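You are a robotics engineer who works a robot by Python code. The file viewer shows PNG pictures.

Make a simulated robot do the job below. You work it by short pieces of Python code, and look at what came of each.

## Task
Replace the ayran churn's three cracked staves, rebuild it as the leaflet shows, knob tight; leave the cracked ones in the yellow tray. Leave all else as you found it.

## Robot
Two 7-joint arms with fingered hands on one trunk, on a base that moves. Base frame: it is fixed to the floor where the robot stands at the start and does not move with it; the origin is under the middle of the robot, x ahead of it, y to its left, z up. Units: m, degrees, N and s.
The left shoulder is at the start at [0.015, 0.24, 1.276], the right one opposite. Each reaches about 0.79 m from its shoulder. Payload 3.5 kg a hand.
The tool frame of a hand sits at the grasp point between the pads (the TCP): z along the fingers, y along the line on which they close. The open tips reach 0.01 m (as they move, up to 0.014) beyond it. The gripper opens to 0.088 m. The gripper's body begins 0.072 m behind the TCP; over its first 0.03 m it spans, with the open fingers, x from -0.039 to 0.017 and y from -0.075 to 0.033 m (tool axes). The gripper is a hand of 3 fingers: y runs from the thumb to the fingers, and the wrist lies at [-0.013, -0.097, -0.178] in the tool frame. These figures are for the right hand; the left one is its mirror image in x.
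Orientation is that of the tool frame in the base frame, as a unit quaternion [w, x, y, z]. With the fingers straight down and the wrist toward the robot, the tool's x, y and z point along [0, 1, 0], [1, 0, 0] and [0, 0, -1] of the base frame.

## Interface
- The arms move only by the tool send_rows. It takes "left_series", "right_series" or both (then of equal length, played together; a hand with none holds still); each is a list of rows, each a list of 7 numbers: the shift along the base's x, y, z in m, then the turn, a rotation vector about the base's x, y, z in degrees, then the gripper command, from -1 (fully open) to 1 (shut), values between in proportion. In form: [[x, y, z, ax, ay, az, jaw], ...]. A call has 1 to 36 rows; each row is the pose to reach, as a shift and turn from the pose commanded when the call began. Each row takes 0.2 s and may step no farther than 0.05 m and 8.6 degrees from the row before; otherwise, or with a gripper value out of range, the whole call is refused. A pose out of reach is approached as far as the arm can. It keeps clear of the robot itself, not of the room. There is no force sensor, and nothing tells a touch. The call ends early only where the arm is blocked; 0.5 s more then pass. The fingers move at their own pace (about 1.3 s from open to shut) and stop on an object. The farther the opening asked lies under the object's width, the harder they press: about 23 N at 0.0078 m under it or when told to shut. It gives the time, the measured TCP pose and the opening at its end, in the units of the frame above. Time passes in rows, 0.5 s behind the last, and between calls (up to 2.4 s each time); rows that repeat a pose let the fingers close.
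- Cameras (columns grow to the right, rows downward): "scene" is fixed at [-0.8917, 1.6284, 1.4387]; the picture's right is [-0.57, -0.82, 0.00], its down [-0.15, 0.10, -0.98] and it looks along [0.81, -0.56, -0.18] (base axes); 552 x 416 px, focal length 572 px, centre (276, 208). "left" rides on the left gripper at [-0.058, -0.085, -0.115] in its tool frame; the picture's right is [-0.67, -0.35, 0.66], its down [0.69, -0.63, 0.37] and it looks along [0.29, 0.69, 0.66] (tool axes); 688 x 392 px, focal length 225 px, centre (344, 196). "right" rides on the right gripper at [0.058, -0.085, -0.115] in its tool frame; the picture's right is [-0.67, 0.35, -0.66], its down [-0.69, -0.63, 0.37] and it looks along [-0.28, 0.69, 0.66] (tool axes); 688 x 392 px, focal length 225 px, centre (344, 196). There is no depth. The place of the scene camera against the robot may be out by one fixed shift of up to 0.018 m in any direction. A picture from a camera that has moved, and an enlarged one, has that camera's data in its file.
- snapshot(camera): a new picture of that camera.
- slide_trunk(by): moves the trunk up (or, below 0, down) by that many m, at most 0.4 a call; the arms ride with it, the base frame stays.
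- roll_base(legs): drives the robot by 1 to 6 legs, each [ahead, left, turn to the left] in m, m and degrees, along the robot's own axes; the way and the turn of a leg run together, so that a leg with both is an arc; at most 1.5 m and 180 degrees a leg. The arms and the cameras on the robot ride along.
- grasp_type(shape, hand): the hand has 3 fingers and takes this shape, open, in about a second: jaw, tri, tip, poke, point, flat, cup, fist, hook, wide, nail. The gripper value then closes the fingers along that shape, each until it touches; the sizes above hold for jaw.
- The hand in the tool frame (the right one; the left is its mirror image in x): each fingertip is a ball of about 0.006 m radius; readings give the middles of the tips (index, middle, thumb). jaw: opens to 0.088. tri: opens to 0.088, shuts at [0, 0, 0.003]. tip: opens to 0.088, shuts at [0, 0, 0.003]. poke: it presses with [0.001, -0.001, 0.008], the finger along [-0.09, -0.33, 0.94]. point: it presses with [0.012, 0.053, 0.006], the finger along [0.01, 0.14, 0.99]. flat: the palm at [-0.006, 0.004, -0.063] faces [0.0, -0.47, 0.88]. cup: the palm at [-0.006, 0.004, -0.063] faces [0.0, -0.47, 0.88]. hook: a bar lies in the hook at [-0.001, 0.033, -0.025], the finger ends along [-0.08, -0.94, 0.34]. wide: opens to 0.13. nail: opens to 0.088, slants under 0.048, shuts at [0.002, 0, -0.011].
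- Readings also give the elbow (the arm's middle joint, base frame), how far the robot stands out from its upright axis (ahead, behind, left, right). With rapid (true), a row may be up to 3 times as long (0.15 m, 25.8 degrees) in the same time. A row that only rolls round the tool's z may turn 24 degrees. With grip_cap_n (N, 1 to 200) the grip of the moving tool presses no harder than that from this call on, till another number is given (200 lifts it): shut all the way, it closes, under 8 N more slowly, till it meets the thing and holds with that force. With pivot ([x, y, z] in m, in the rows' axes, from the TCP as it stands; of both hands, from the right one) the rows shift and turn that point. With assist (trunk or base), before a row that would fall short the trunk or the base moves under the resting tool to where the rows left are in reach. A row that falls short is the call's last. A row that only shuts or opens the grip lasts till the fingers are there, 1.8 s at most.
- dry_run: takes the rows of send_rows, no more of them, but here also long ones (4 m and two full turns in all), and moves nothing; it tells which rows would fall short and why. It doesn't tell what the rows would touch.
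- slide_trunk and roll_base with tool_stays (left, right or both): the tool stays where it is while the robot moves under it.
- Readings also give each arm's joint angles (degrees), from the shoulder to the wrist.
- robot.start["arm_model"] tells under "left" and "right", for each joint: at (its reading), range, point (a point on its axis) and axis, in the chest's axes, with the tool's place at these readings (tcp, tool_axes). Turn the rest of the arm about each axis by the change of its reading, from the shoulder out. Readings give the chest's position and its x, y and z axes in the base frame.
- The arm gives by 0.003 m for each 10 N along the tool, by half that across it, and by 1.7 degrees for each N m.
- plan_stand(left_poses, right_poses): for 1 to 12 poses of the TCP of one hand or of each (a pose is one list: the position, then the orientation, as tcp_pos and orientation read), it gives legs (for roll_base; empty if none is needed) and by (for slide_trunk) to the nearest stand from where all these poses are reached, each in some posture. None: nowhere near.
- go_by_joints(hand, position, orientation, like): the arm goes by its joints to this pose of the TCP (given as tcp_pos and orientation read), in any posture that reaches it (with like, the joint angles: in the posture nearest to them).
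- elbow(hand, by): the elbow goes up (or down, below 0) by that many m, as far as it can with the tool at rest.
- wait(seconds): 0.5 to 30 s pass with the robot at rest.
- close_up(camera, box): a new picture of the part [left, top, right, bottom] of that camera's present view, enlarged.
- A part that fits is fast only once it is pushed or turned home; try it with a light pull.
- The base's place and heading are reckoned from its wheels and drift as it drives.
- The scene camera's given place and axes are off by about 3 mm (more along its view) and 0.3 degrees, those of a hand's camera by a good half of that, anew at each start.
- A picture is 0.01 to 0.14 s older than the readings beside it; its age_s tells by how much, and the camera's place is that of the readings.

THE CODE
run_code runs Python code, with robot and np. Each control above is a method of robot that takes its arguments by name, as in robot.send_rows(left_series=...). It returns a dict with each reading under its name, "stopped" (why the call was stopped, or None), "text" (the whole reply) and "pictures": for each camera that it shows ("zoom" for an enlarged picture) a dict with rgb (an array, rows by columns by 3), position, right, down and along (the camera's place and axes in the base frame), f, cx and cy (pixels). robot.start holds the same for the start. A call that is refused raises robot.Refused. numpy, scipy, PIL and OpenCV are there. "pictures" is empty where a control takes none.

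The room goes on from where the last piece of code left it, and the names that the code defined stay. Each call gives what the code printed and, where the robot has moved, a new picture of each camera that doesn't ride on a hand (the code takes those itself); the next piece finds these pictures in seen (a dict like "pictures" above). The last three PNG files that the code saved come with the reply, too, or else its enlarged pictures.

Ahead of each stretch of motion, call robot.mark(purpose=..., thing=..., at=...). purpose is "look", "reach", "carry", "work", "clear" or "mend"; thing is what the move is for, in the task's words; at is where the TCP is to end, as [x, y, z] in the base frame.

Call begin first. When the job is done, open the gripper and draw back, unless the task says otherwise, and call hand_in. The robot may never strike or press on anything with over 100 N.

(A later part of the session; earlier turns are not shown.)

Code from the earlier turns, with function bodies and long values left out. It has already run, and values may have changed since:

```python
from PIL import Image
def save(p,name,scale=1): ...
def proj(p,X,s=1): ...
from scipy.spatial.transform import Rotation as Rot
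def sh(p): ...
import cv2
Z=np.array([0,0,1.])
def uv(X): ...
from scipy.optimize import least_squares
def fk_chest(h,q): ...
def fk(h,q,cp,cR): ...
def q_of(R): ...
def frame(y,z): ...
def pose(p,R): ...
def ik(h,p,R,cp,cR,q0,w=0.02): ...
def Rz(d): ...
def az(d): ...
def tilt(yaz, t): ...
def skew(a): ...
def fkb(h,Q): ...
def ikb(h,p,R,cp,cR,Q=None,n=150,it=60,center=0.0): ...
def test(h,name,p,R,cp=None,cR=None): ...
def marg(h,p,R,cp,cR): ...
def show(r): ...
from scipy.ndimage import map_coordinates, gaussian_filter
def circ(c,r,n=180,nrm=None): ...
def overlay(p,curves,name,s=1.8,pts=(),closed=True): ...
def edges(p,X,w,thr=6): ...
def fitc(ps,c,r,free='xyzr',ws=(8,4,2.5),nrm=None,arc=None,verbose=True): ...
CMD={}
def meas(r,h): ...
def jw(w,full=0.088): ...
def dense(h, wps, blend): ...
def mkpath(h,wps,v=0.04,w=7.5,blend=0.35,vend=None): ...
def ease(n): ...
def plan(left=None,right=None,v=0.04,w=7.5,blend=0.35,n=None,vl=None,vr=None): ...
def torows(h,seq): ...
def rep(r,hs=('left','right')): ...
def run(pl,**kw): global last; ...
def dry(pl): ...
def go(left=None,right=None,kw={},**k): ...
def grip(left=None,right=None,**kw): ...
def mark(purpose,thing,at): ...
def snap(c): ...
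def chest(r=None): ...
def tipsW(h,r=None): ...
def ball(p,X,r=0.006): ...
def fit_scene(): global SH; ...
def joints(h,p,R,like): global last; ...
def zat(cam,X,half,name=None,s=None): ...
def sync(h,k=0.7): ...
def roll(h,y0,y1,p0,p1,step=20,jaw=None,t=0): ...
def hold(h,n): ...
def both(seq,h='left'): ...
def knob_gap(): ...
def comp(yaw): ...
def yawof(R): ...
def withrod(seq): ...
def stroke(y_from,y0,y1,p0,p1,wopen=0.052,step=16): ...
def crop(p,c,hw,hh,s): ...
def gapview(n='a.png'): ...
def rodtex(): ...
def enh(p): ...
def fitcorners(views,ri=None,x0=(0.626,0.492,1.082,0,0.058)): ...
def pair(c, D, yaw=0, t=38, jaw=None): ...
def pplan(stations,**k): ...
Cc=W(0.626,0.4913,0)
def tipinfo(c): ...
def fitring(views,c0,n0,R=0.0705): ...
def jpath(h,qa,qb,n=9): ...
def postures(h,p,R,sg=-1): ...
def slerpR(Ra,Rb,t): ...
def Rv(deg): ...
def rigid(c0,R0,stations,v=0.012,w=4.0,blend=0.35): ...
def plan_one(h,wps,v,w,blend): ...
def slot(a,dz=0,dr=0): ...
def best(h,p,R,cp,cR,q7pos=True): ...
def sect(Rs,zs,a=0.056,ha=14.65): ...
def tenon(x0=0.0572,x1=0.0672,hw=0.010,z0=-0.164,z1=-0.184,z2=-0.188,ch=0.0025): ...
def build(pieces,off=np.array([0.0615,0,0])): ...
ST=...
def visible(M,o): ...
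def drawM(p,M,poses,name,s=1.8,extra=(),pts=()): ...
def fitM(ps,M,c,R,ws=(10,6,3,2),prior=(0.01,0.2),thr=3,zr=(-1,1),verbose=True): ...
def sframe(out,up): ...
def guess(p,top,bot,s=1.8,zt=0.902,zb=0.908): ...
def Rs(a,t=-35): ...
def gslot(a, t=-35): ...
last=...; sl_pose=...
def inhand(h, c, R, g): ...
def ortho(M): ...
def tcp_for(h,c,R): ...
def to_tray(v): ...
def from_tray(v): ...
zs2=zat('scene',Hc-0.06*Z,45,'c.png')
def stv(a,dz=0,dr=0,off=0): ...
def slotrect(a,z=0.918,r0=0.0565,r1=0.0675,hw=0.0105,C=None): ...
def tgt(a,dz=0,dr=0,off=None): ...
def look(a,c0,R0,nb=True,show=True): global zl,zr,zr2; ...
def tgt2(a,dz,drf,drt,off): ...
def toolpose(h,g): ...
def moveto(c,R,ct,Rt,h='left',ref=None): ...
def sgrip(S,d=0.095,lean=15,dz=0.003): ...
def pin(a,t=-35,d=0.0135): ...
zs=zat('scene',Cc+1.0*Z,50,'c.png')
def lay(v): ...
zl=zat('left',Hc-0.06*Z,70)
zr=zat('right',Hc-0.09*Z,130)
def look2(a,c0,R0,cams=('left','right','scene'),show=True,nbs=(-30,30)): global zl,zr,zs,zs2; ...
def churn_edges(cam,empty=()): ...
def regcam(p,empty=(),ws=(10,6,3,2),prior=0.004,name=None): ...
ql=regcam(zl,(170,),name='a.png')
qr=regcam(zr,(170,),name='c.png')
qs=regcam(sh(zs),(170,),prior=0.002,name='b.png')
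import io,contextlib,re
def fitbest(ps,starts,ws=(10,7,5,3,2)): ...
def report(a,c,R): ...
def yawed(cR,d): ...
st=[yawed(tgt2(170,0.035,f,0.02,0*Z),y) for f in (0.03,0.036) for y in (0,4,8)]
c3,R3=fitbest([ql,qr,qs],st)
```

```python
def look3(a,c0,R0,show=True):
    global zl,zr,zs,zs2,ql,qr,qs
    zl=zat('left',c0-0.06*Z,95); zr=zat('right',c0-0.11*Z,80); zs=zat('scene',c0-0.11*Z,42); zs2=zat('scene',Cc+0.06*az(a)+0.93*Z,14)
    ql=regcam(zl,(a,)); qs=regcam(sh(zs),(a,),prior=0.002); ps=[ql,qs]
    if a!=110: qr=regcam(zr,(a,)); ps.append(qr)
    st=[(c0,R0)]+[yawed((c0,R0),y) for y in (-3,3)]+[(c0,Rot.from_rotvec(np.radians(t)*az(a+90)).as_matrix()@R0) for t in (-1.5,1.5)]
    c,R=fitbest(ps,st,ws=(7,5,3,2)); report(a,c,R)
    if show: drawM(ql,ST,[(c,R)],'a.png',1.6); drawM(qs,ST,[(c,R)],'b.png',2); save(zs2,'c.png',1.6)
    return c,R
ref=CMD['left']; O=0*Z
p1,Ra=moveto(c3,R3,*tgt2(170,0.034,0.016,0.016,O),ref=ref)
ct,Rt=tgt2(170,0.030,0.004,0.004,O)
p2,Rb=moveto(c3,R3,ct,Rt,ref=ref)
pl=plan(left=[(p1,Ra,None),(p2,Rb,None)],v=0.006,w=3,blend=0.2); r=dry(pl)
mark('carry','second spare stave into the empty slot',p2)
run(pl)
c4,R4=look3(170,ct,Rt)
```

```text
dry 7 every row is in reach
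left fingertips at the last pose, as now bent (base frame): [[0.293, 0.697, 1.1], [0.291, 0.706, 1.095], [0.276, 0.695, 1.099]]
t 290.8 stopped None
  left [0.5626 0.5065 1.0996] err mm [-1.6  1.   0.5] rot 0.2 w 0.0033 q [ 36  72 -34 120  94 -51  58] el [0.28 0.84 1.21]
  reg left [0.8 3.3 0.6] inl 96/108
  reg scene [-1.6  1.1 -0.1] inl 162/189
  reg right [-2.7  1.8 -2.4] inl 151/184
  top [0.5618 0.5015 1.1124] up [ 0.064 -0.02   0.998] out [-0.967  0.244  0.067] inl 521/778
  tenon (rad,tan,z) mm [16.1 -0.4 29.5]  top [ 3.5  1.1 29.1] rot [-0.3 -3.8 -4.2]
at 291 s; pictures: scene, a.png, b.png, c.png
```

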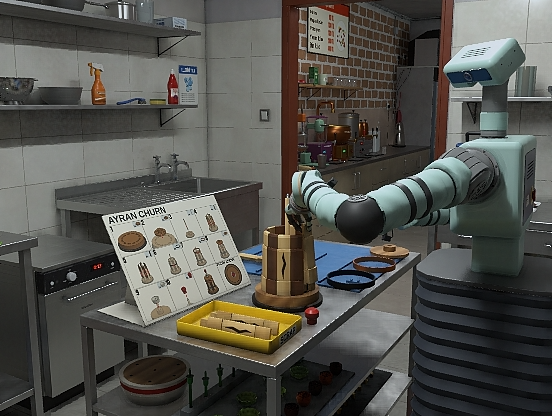

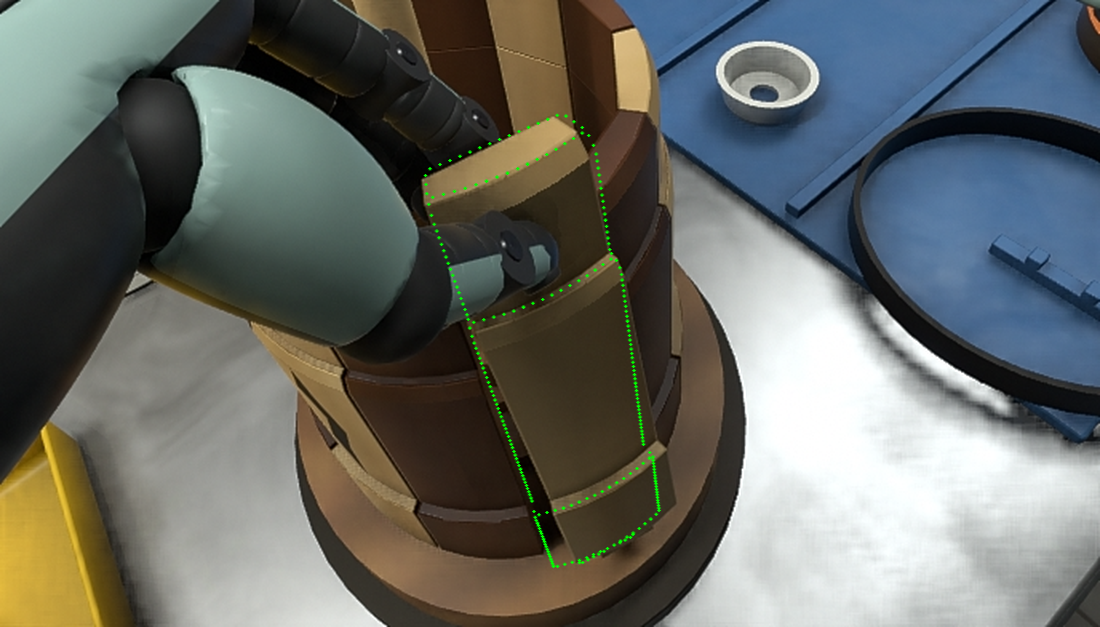

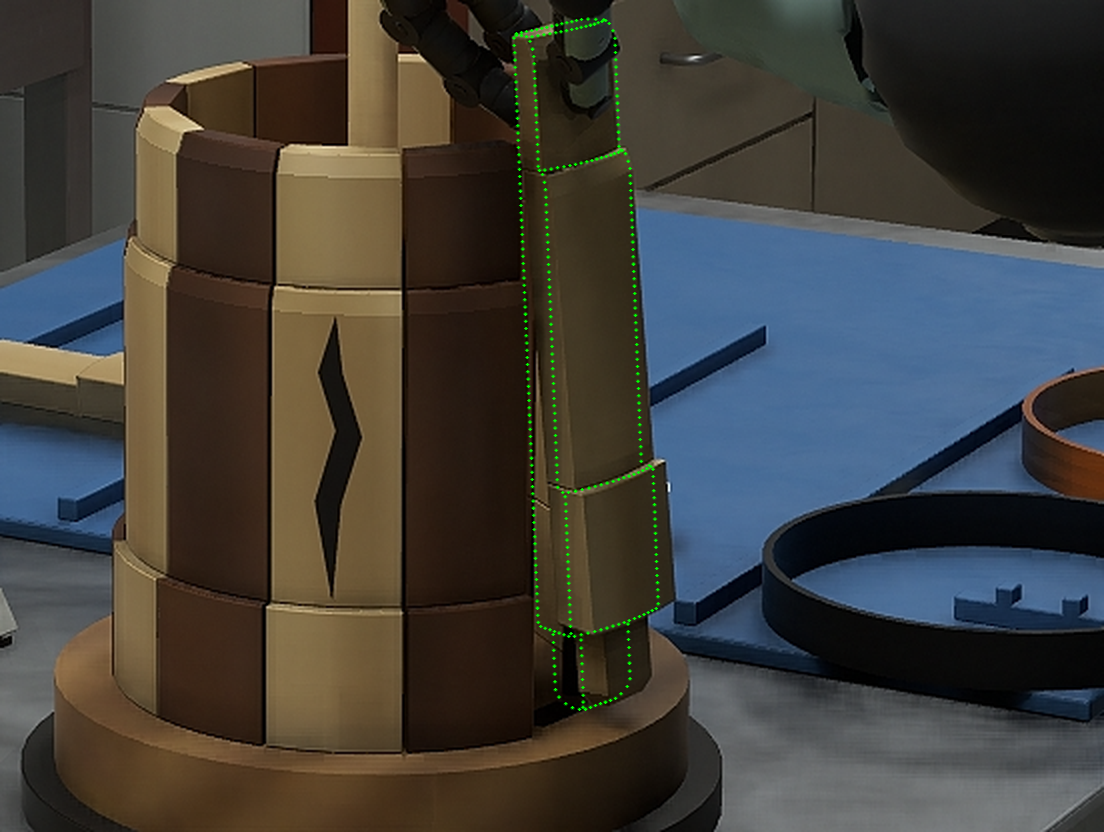

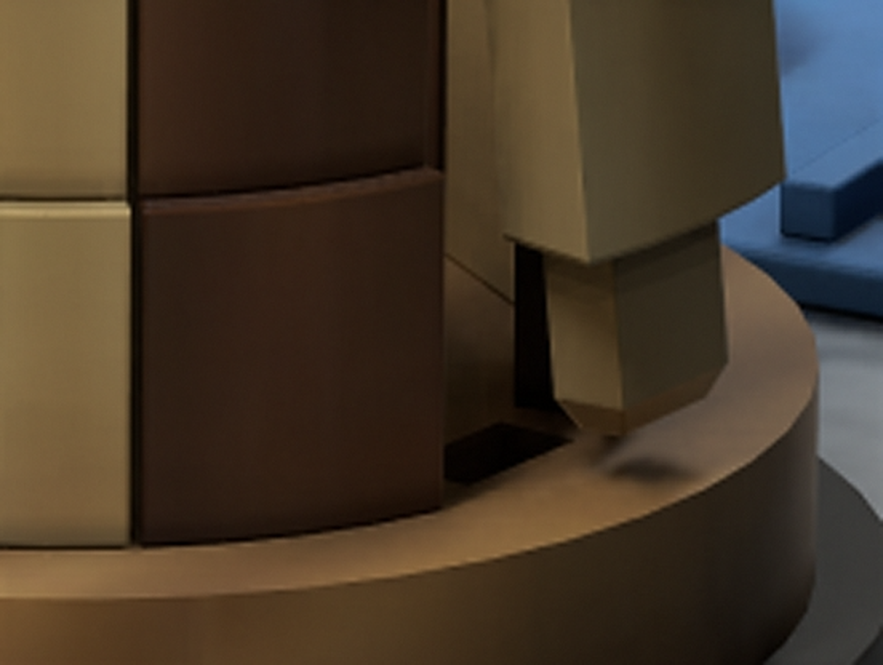

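```python
def tgt3(a,dz,drf,drt,tf=0,tt=0,yaw=0):
    c,R=sl_pose(a); f=c-0.189*Z+dz*Z+drf*az(a)+tf*az(a+90); t=c+dz*Z+drt*az(a)+tt*az(a+90)
    return t,sframe(az(a+yaw),t-f)
st=[tgt3(170,0.030,f,0.004,tf,0.001,y) for f in (0.016,0.021) for tf in (0.004,0.008) for y in (-3,1,5)]
c4,R4=fitbest([ql,qr,qs],st,ws=(7,5,3,2)); report(170,c4,R4)
print(inhand('left',c4,R4,ql)); 
drawM(ql,ST,[(c4,R4)],'a.png',1.6); drawM(qs,ST,[(c4,R4)],'b.png',2); drawM(qr,ST,[(c4,R4)],'c.png',1.6)
pm,Rm=meas(last,'left'); print([(R4.T@(t-c4)*1000).round(1) for t in tipsW('left')])
```

```text
top [0.5621 0.5031 1.1121] up [0.083 0.027 0.996] out [-0.976  0.206  0.076] inl 802/947
  tenon (rad,tan,z) mm [18.1  7.3 29.6]  top [ 3.5 -0.5 28.8] rot [ 2.4 -4.4 -1.8]
(array([-0.0079,  0.    , -0.0117]), array([[-0.1287, -0.8446, -0.5197],
       [-0.9884,  0.0664,  0.1369],
       [-0.0812,  0.5312, -0.8433]]))
[array([ -6.2,   1.8, -11.7]), array([ -7.2, -10.1, -18.8]), array([ 11. ,  -3. , -15.2])]
at 291 s; pictures: a.png, b.png, c.png
```

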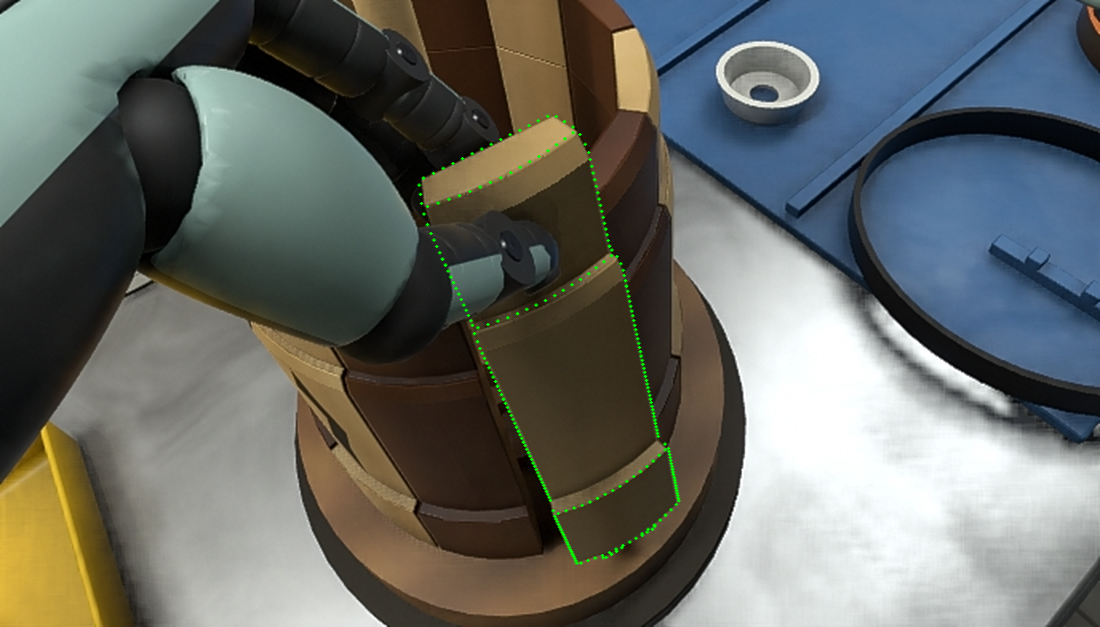

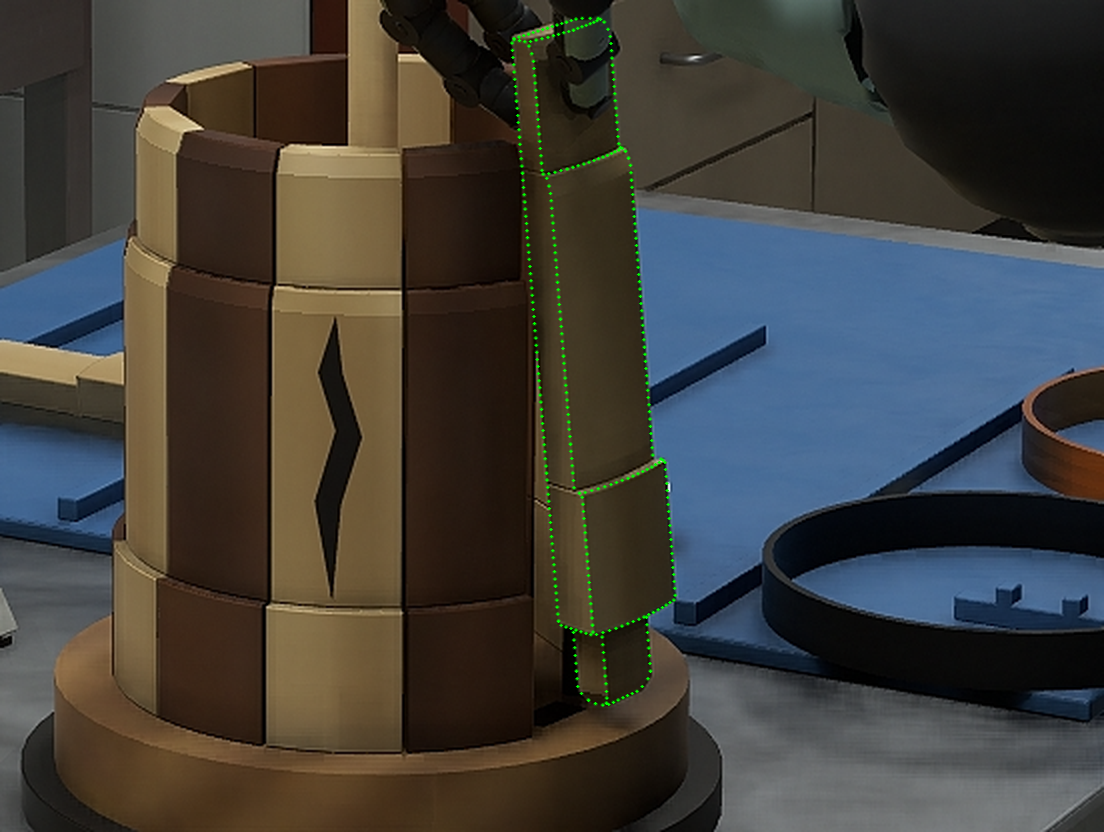

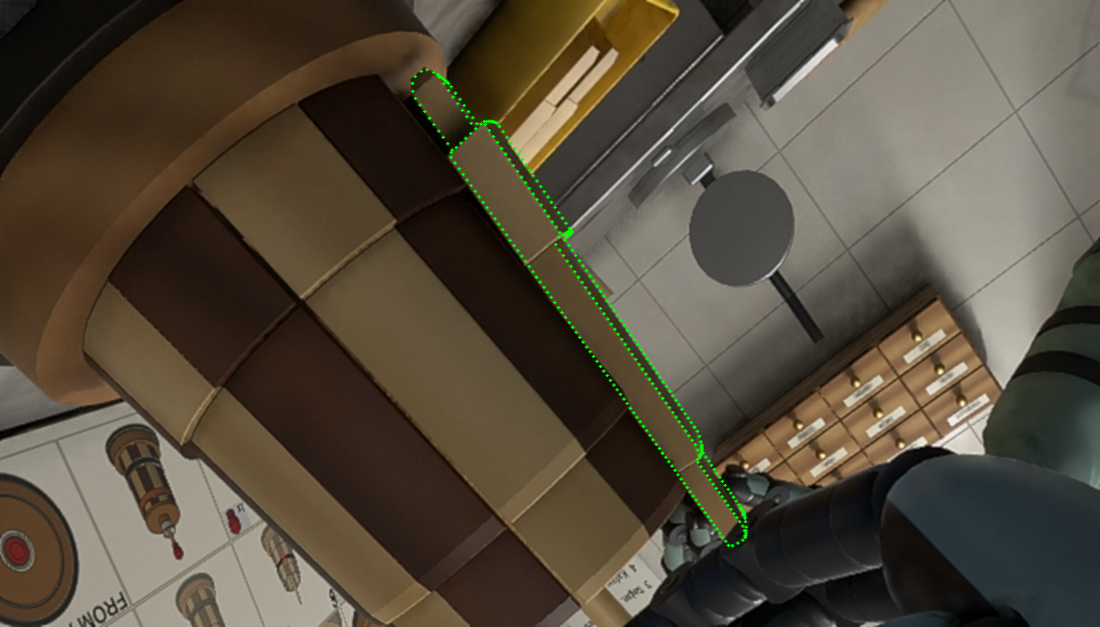

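```python
ref=CMD['left']
ct,Rt=tgt3(170,0.030,0.0181,0.004,-0.001,0.0,-1.0)
p2,Rb=moveto(c4,R4,ct,Rt,ref=ref)
mark('carry','second spare stave into the empty slot',p2)
go(left=[(p2,Rb,None)],v=0.004,w=1.2)
def look3(a,st,show=True):
    global zl,zr,zs,zs2,ql,qr,qs
    c0=st[0][0]
    zl=zat('left',c0-0.06*Z,95); zr=zat('right',c0-0.11*Z,80); zs=zat('scene',c0-0.11*Z,42); zs2=zat('scene',Cc+0.06*az(a)+0.93*Z,14)
    ql=regcam(zl,(a,)); qs=regcam(sh(zs),(a,),prior=0.002); ps=[ql,qs]
    if a!=110: qr=regcam(zr,(a,)); ps.append(qr)
    c,R=fitbest(ps,st,ws=(7,5,3,2)); report(a,c,R); print('  in hand up',inhand('left',c,R,ql)[1][:,2],'out',inhand('left',c,R,ql)[1][:,0])
    if show: drawM(ql,ST,[(c,R)],'a.png',1.6); drawM(qs,ST,[(c,R)],'b.png',2); save(zs2,'c.png',1.6)
    return c,R
c5,R5=look3(170,[tgt3(170,0.030,f,0.004,tf,0,y) for f in (0.004,0.010,0.017) for tf in (-0.002,0.003) for y in (-3,2)])
```

```text
t 292.1 stopped None
  left [0.5639 0.506  1.1007] err mm [0.2 0.3 0.3] rot 0.2 w 0.0031 q [ 38  73 -34 121  92 -54  61] el [0.29 0.84 1.22]
  reg left [ 0.5  3.6 -0. ] inl 92/112
  reg scene [-1.6  1.2 -0.1] inl 163/188
  reg right [-2.5  1.9 -2.5] inl 141/184
  top [0.5617 0.5039 1.1137] up [0.066 0.023 0.998] out [-0.966  0.253  0.059] inl 833/930
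  tenon (rad,tan,z) mm [15.6  5.2 30.8]  top [ 4.  -1.2 30.4] rot [ 2.1 -3.4 -4.6]
  in hand up [-0.4921  0.1189 -0.8624] out [-0.0673 -0.9928 -0.0985]
at 292 s; pictures: scene, a.png, b.png, c.png
```

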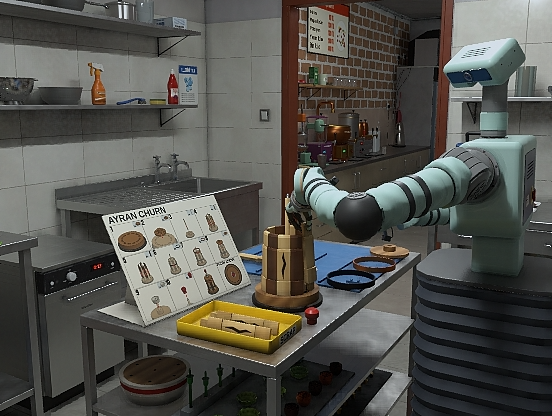

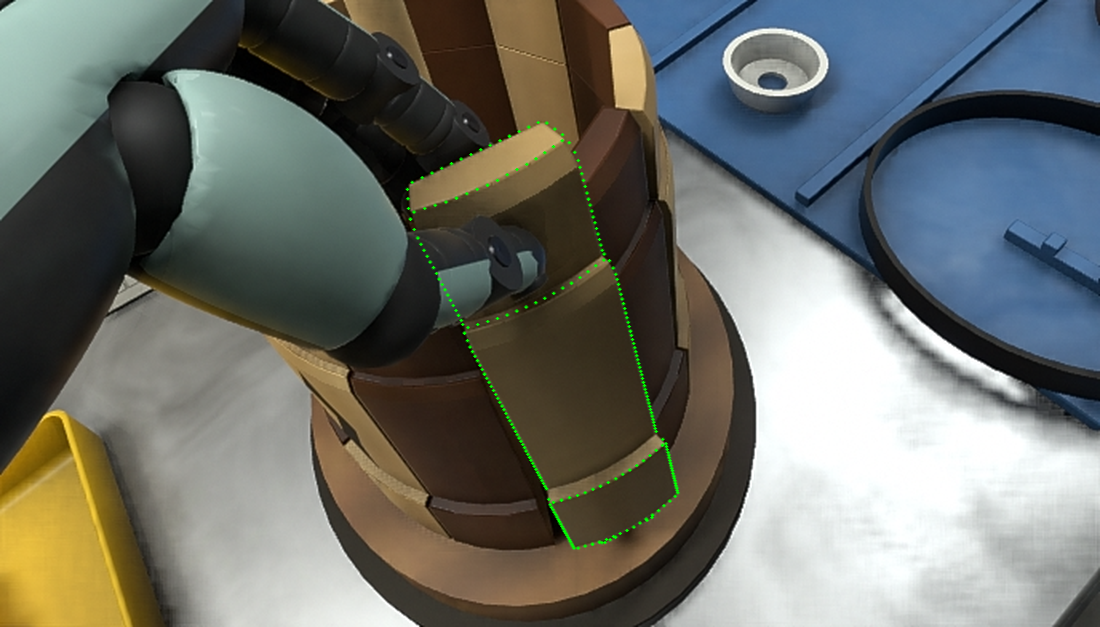

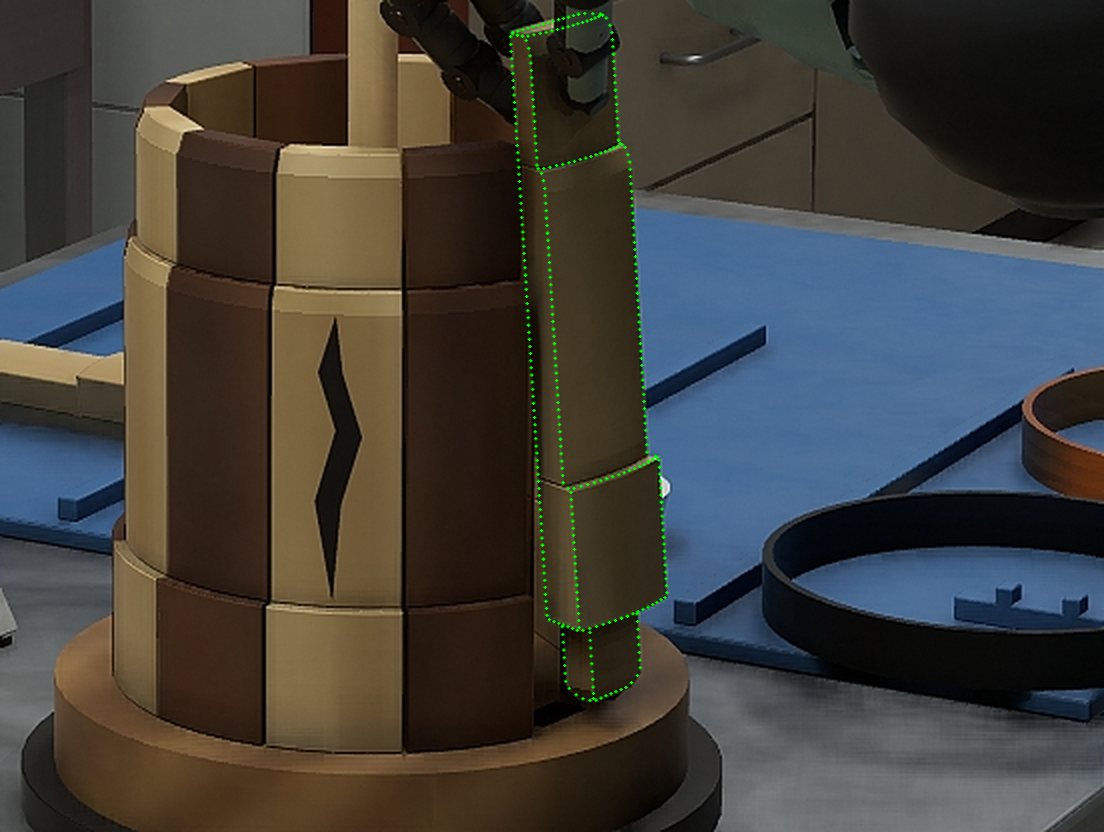

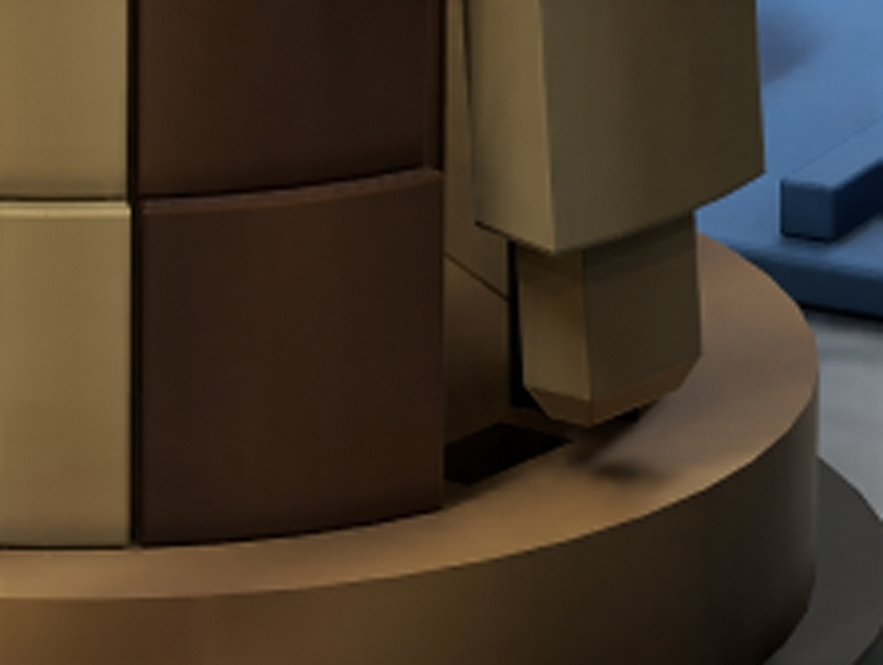

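```python
z1=zat('right',Cc+0.075*az(180)+0.96*Z,33,'a.png'); z2=zat('left',Cc+0.07*az(170)+1.07*Z,50,'b.png'); z3=zat('scene',Cc+0.06*az(165)+1.085*Z,14,'c.png')
pm,Rm=meas(last,'left'); print([(R5.T@(t-c5)*1000).round(1) for t in tipsW('left')])
```

```text
[array([ -7.1,   1.8, -12.4]), array([ -8.3,  -9.8, -19. ]), array([  9.4,  -1.5, -15.5])]
at 292 s; pictures: a.png, b.png, c.png
```

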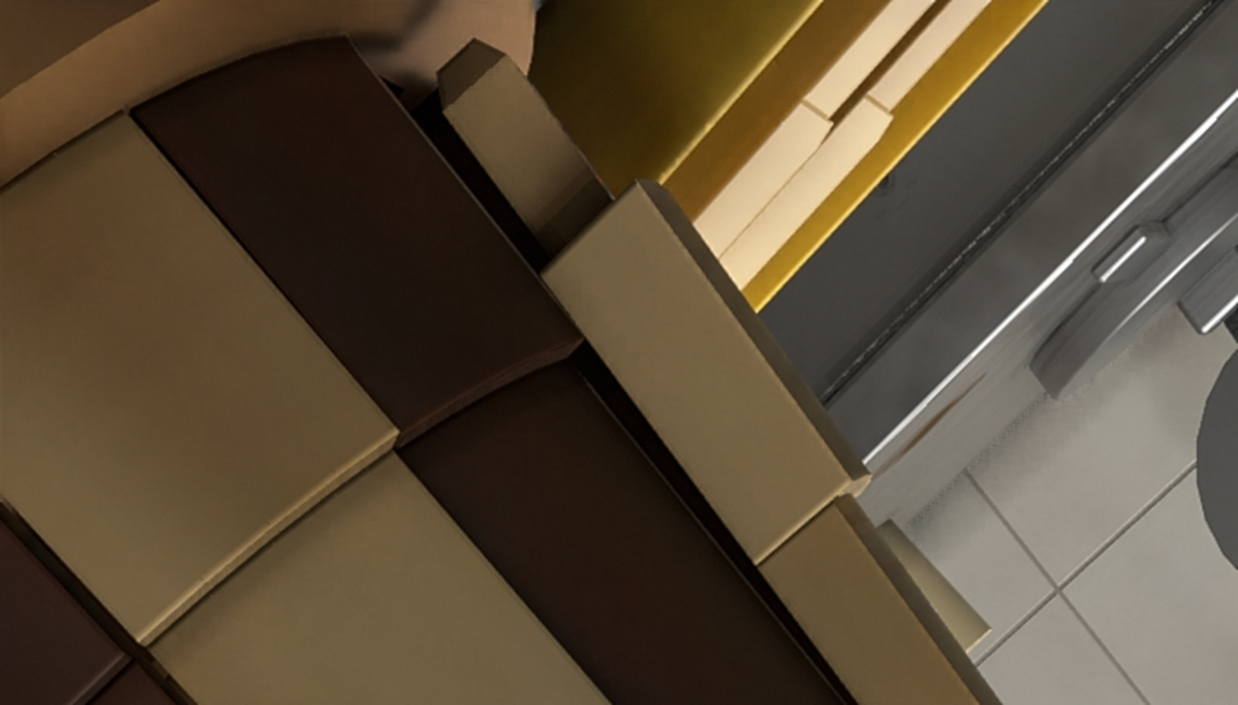

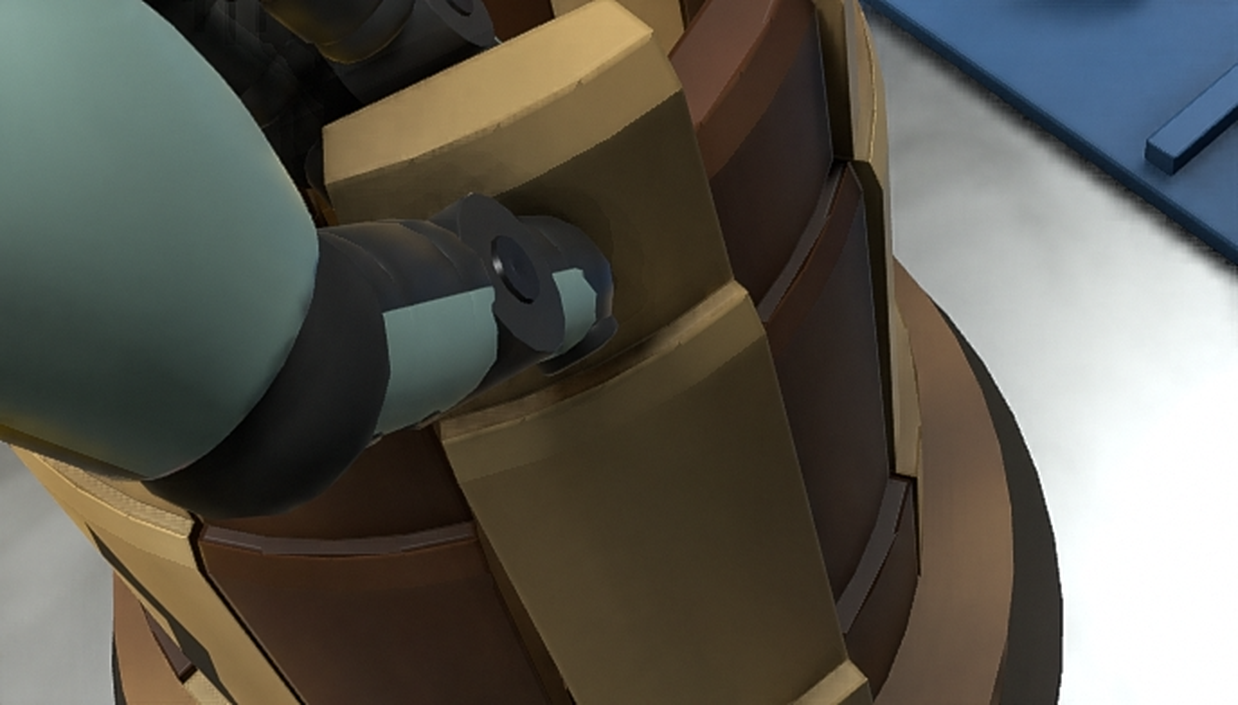

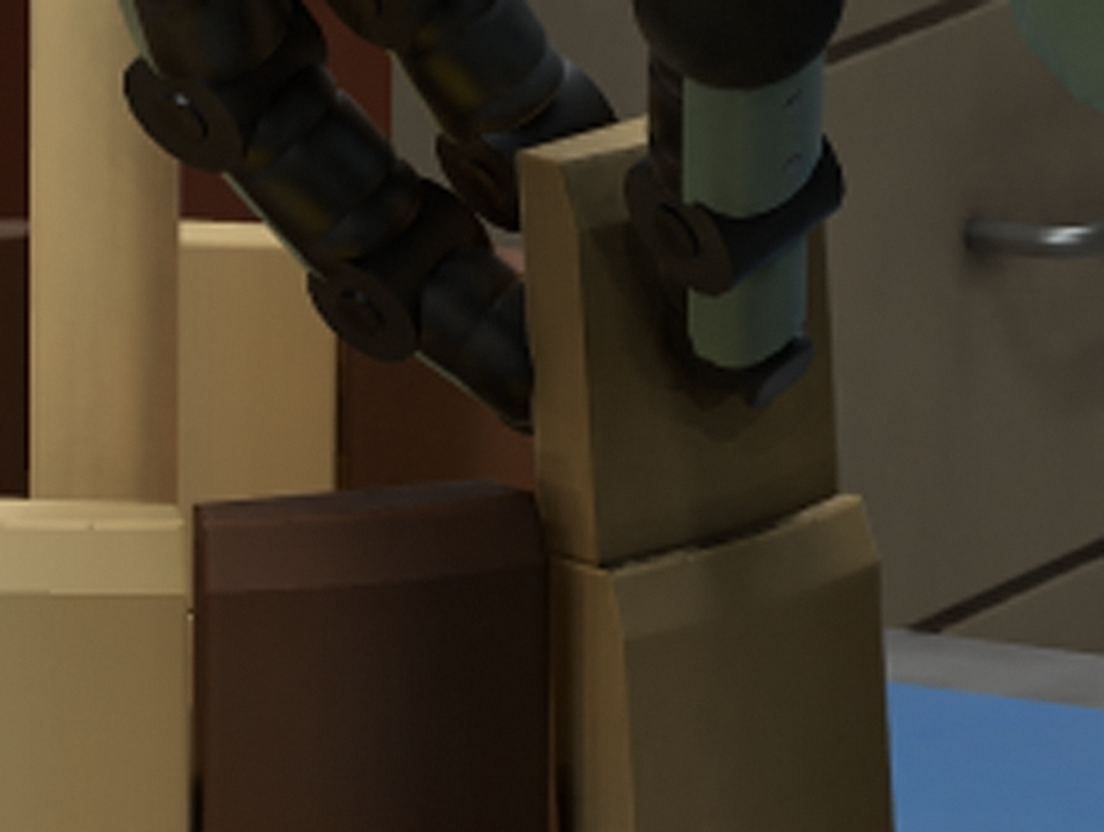

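```python
ref=CMD['left']
ct,Rt=tgt3(170,0.031,0.0156+0.010,0.008,0.0,0.0,-1.5)
p2,Rb=moveto(c5,R5,ct,Rt,ref=ref)
mark('mend','second spare stave into the empty slot',p2)
go(left=[(p2,Rb,None)],v=0.004,w=1.2)
c6,R6=look3(170,[tgt3(170,0.031,f,0.008,tf,0,y) for f in (0.010,0.017,0.024) for tf in (-0.005,0,0.005) for y in (-3,2)])
```

```text
t 293.2 stopped None
  left [0.5598 0.5074 1.1017] err mm [0.7 1.5 0.6] rot 0.3 w 0.0022 q [ 40  74 -36 124  88 -57  70] el [0.29 0.84 1.22]
  reg left [-0.9  3.6  1.3] inl 99/108
  reg scene [-1.7  1.3 -0.1] inl 170/192
  reg right [-2.7  1.8 -2.5] inl 145/184
  top [0.5568 0.5048 1.1138] up [ 0.021 -0.005  1.   ] out [-0.963  0.27   0.022] inl 805/910
  tenon (rad,tan,z) mm [13.  -1.5 30.5]  top [ 8.9 -1.2 30.5] rot [-0.  -1.2 -5.7]
  in hand up [-0.4985  0.0485 -0.8656] out [ 0.0318 -0.9967 -0.0742]
at 293 s; pictures: scene, a.png, b.png, c.png
```

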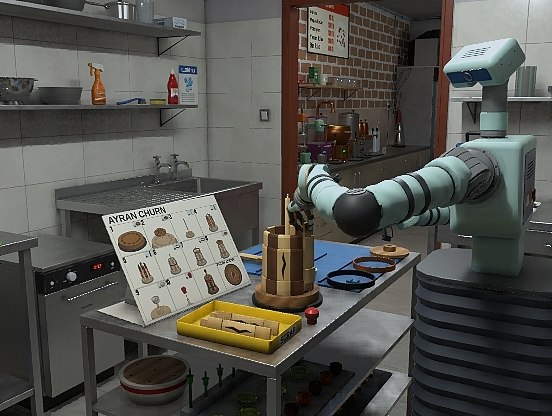

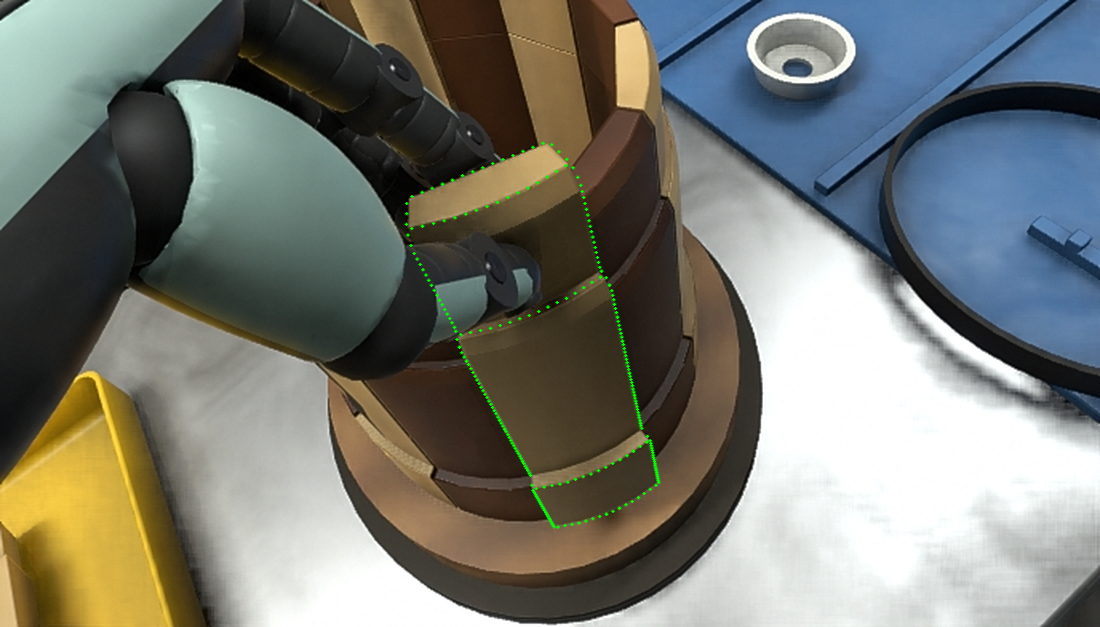

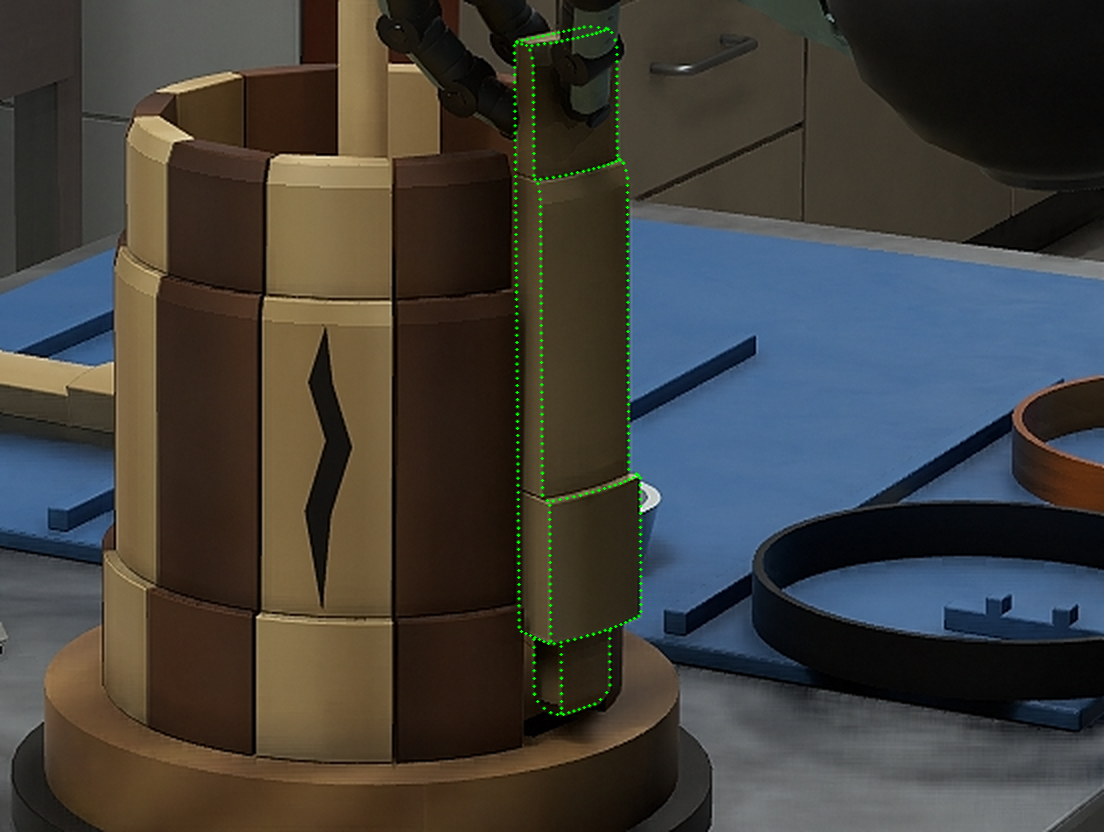

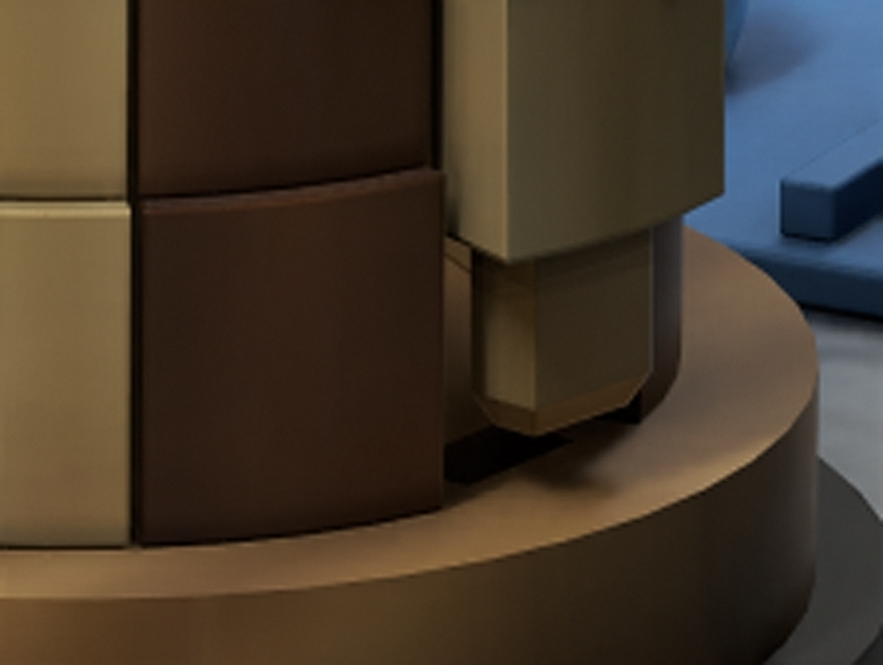

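```python
ref=CMD['left']
p1,Ra=moveto(c6,R6,*tgt3(170,0.030,0.009,0.007,0,0,-1),ref=ref)
ct,Rt=tgt3(170,0.0275,0.0012,0.0025,0,0,-0.5)
p2,Rb=moveto(c6,R6,ct,Rt,ref=ref)
mark('carry','second spare stave into the empty slot',p2)
go(left=[(p1,Ra,None),(p2,Rb,None)],v=0.003,w=2,blend=0.2)
c7,R7=look3(170,[tgt3(170,0.028,f,0.0025,tf,0,y) for f in (0.0,0.005) for tf in (-0.002,0.002) for y in (-3,2)])
```

```text
t 295.2 stopped None
  left [0.5658 0.5046 1.0989] err mm [0.3 1.  0.8] rot 0.3 w 0.0023 q [ 39  72 -36 126  79 -59  80] el [0.29 0.83 1.22]
  reg left [0.9 2.1 3. ] inl 109/125
  reg scene [-1.6  1.1 -0.1] inl 181/197
  reg right [-2.7  1.9 -2.5] inl 144/183
  top [0.5634 0.5015 1.1106] up [ 0.005 -0.01   1.   ] out [-0.984  0.18   0.007] inl 657/780
  tenon (rad,tan,z) mm [ 3.2 -0.9 27.3]  top [ 1.9  0.8 27.3] rot [-0.5 -0.4 -0.4]
  in hand up [-0.5003  0.0589 -0.8639] out [ 0.0271 -0.9961 -0.0837]
at 295 s; pictures: scene, a.png, b.png, c.png
```

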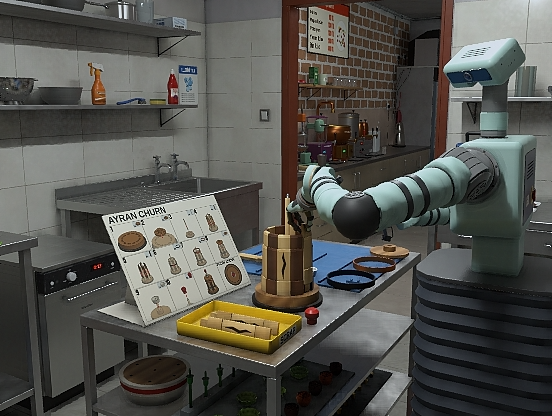

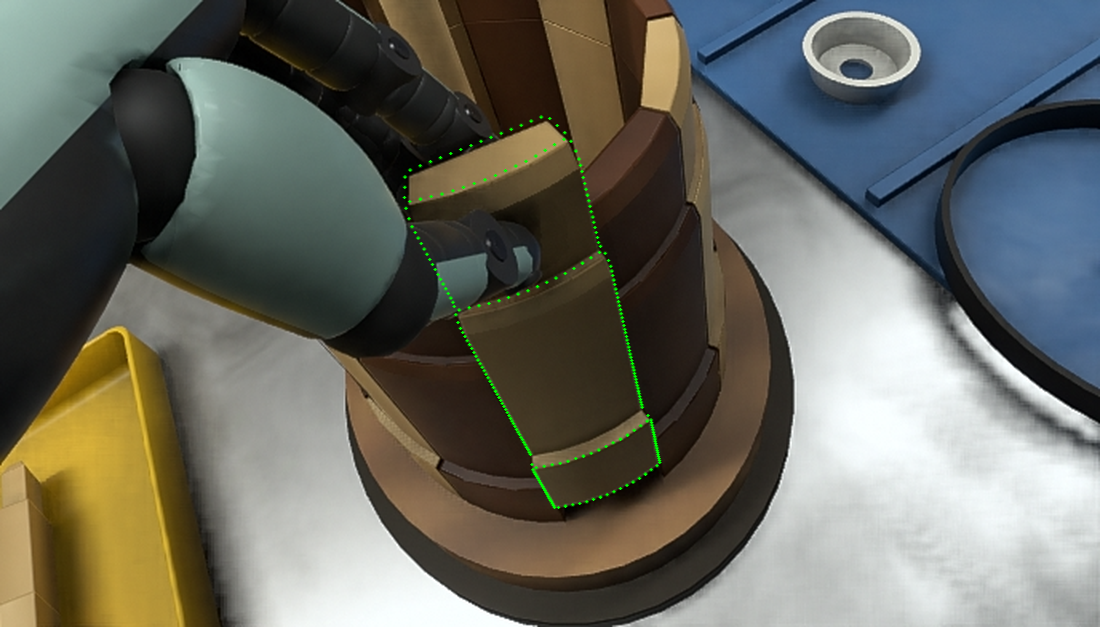

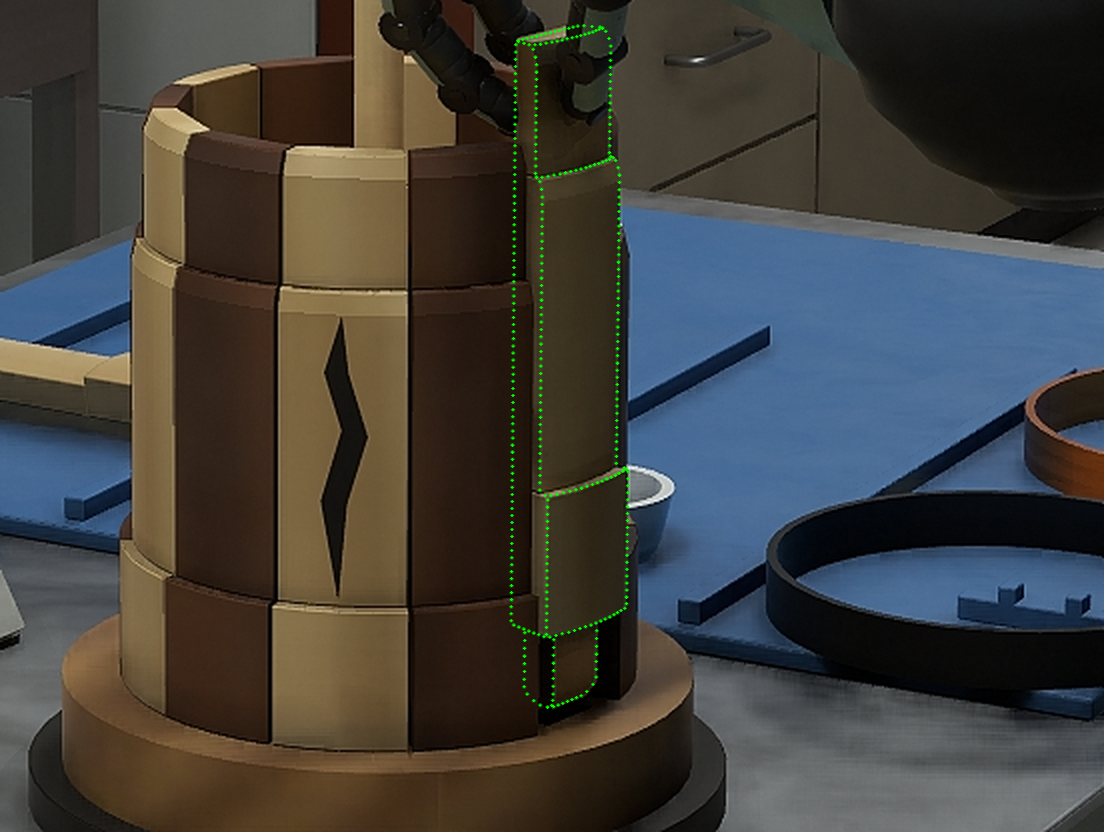

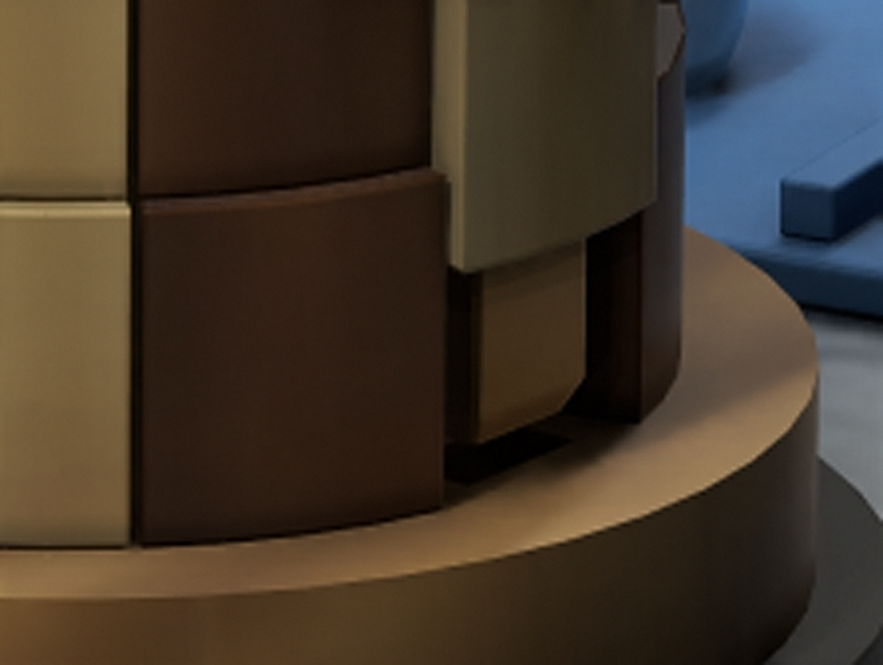

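```python
ref=CMD['left']
p1,Ra=moveto(c7,R7,*tgt3(170,0.0265,0.0003,0.0015,0.0002,0.0003,-0.3),ref=ref)
mark('carry','second spare stave into the empty slot',p1-0.009*Z)
run({'left':[((p1+ref[0])/2,slerpR(ref[1],Ra,0.5),1.0),(p1,Ra,1.0),(p1-0.002*Z,Ra,1.0),(p1-0.0055*Z,Ra,1.0),(p1-0.009*Z,Ra,1.0)]})
c8,R8=look3(170,[tgt3(170,dz,0,0.0015,0,0,0) for dz in (0.017,0.020,0.024)])
```

```text
t 296.5 stopped None
  left [0.5649 0.5043 1.0889] err mm [-1.3  0.4  0.5] rot 0.1 w 0.0025 q [ 37  72 -36 126  77 -57  80] el [0.29 0.84 1.21]
  reg left [0.  2.6 1.5] inl 109/128
  reg scene [-1.9  1.6  0.1] inl 170/198
  reg right [-2.4  2.5 -2.7] inl 146/181
  top [0.5623 0.5019 1.1016] up [-0.012 -0.004  1.   ] out [-0.986  0.165 -0.011] inl 664/753
  tenon (rad,tan,z) mm [ 1.  -0.5 18.3]  top [ 3.   0.6 18.3] rot [-0.4  0.6  0.5]
  in hand up [-0.5081  0.058  -0.8593] out [ 0.0121 -0.9971 -0.0744]
at 297 s; pictures: scene, a.png, b.png, c.png
```

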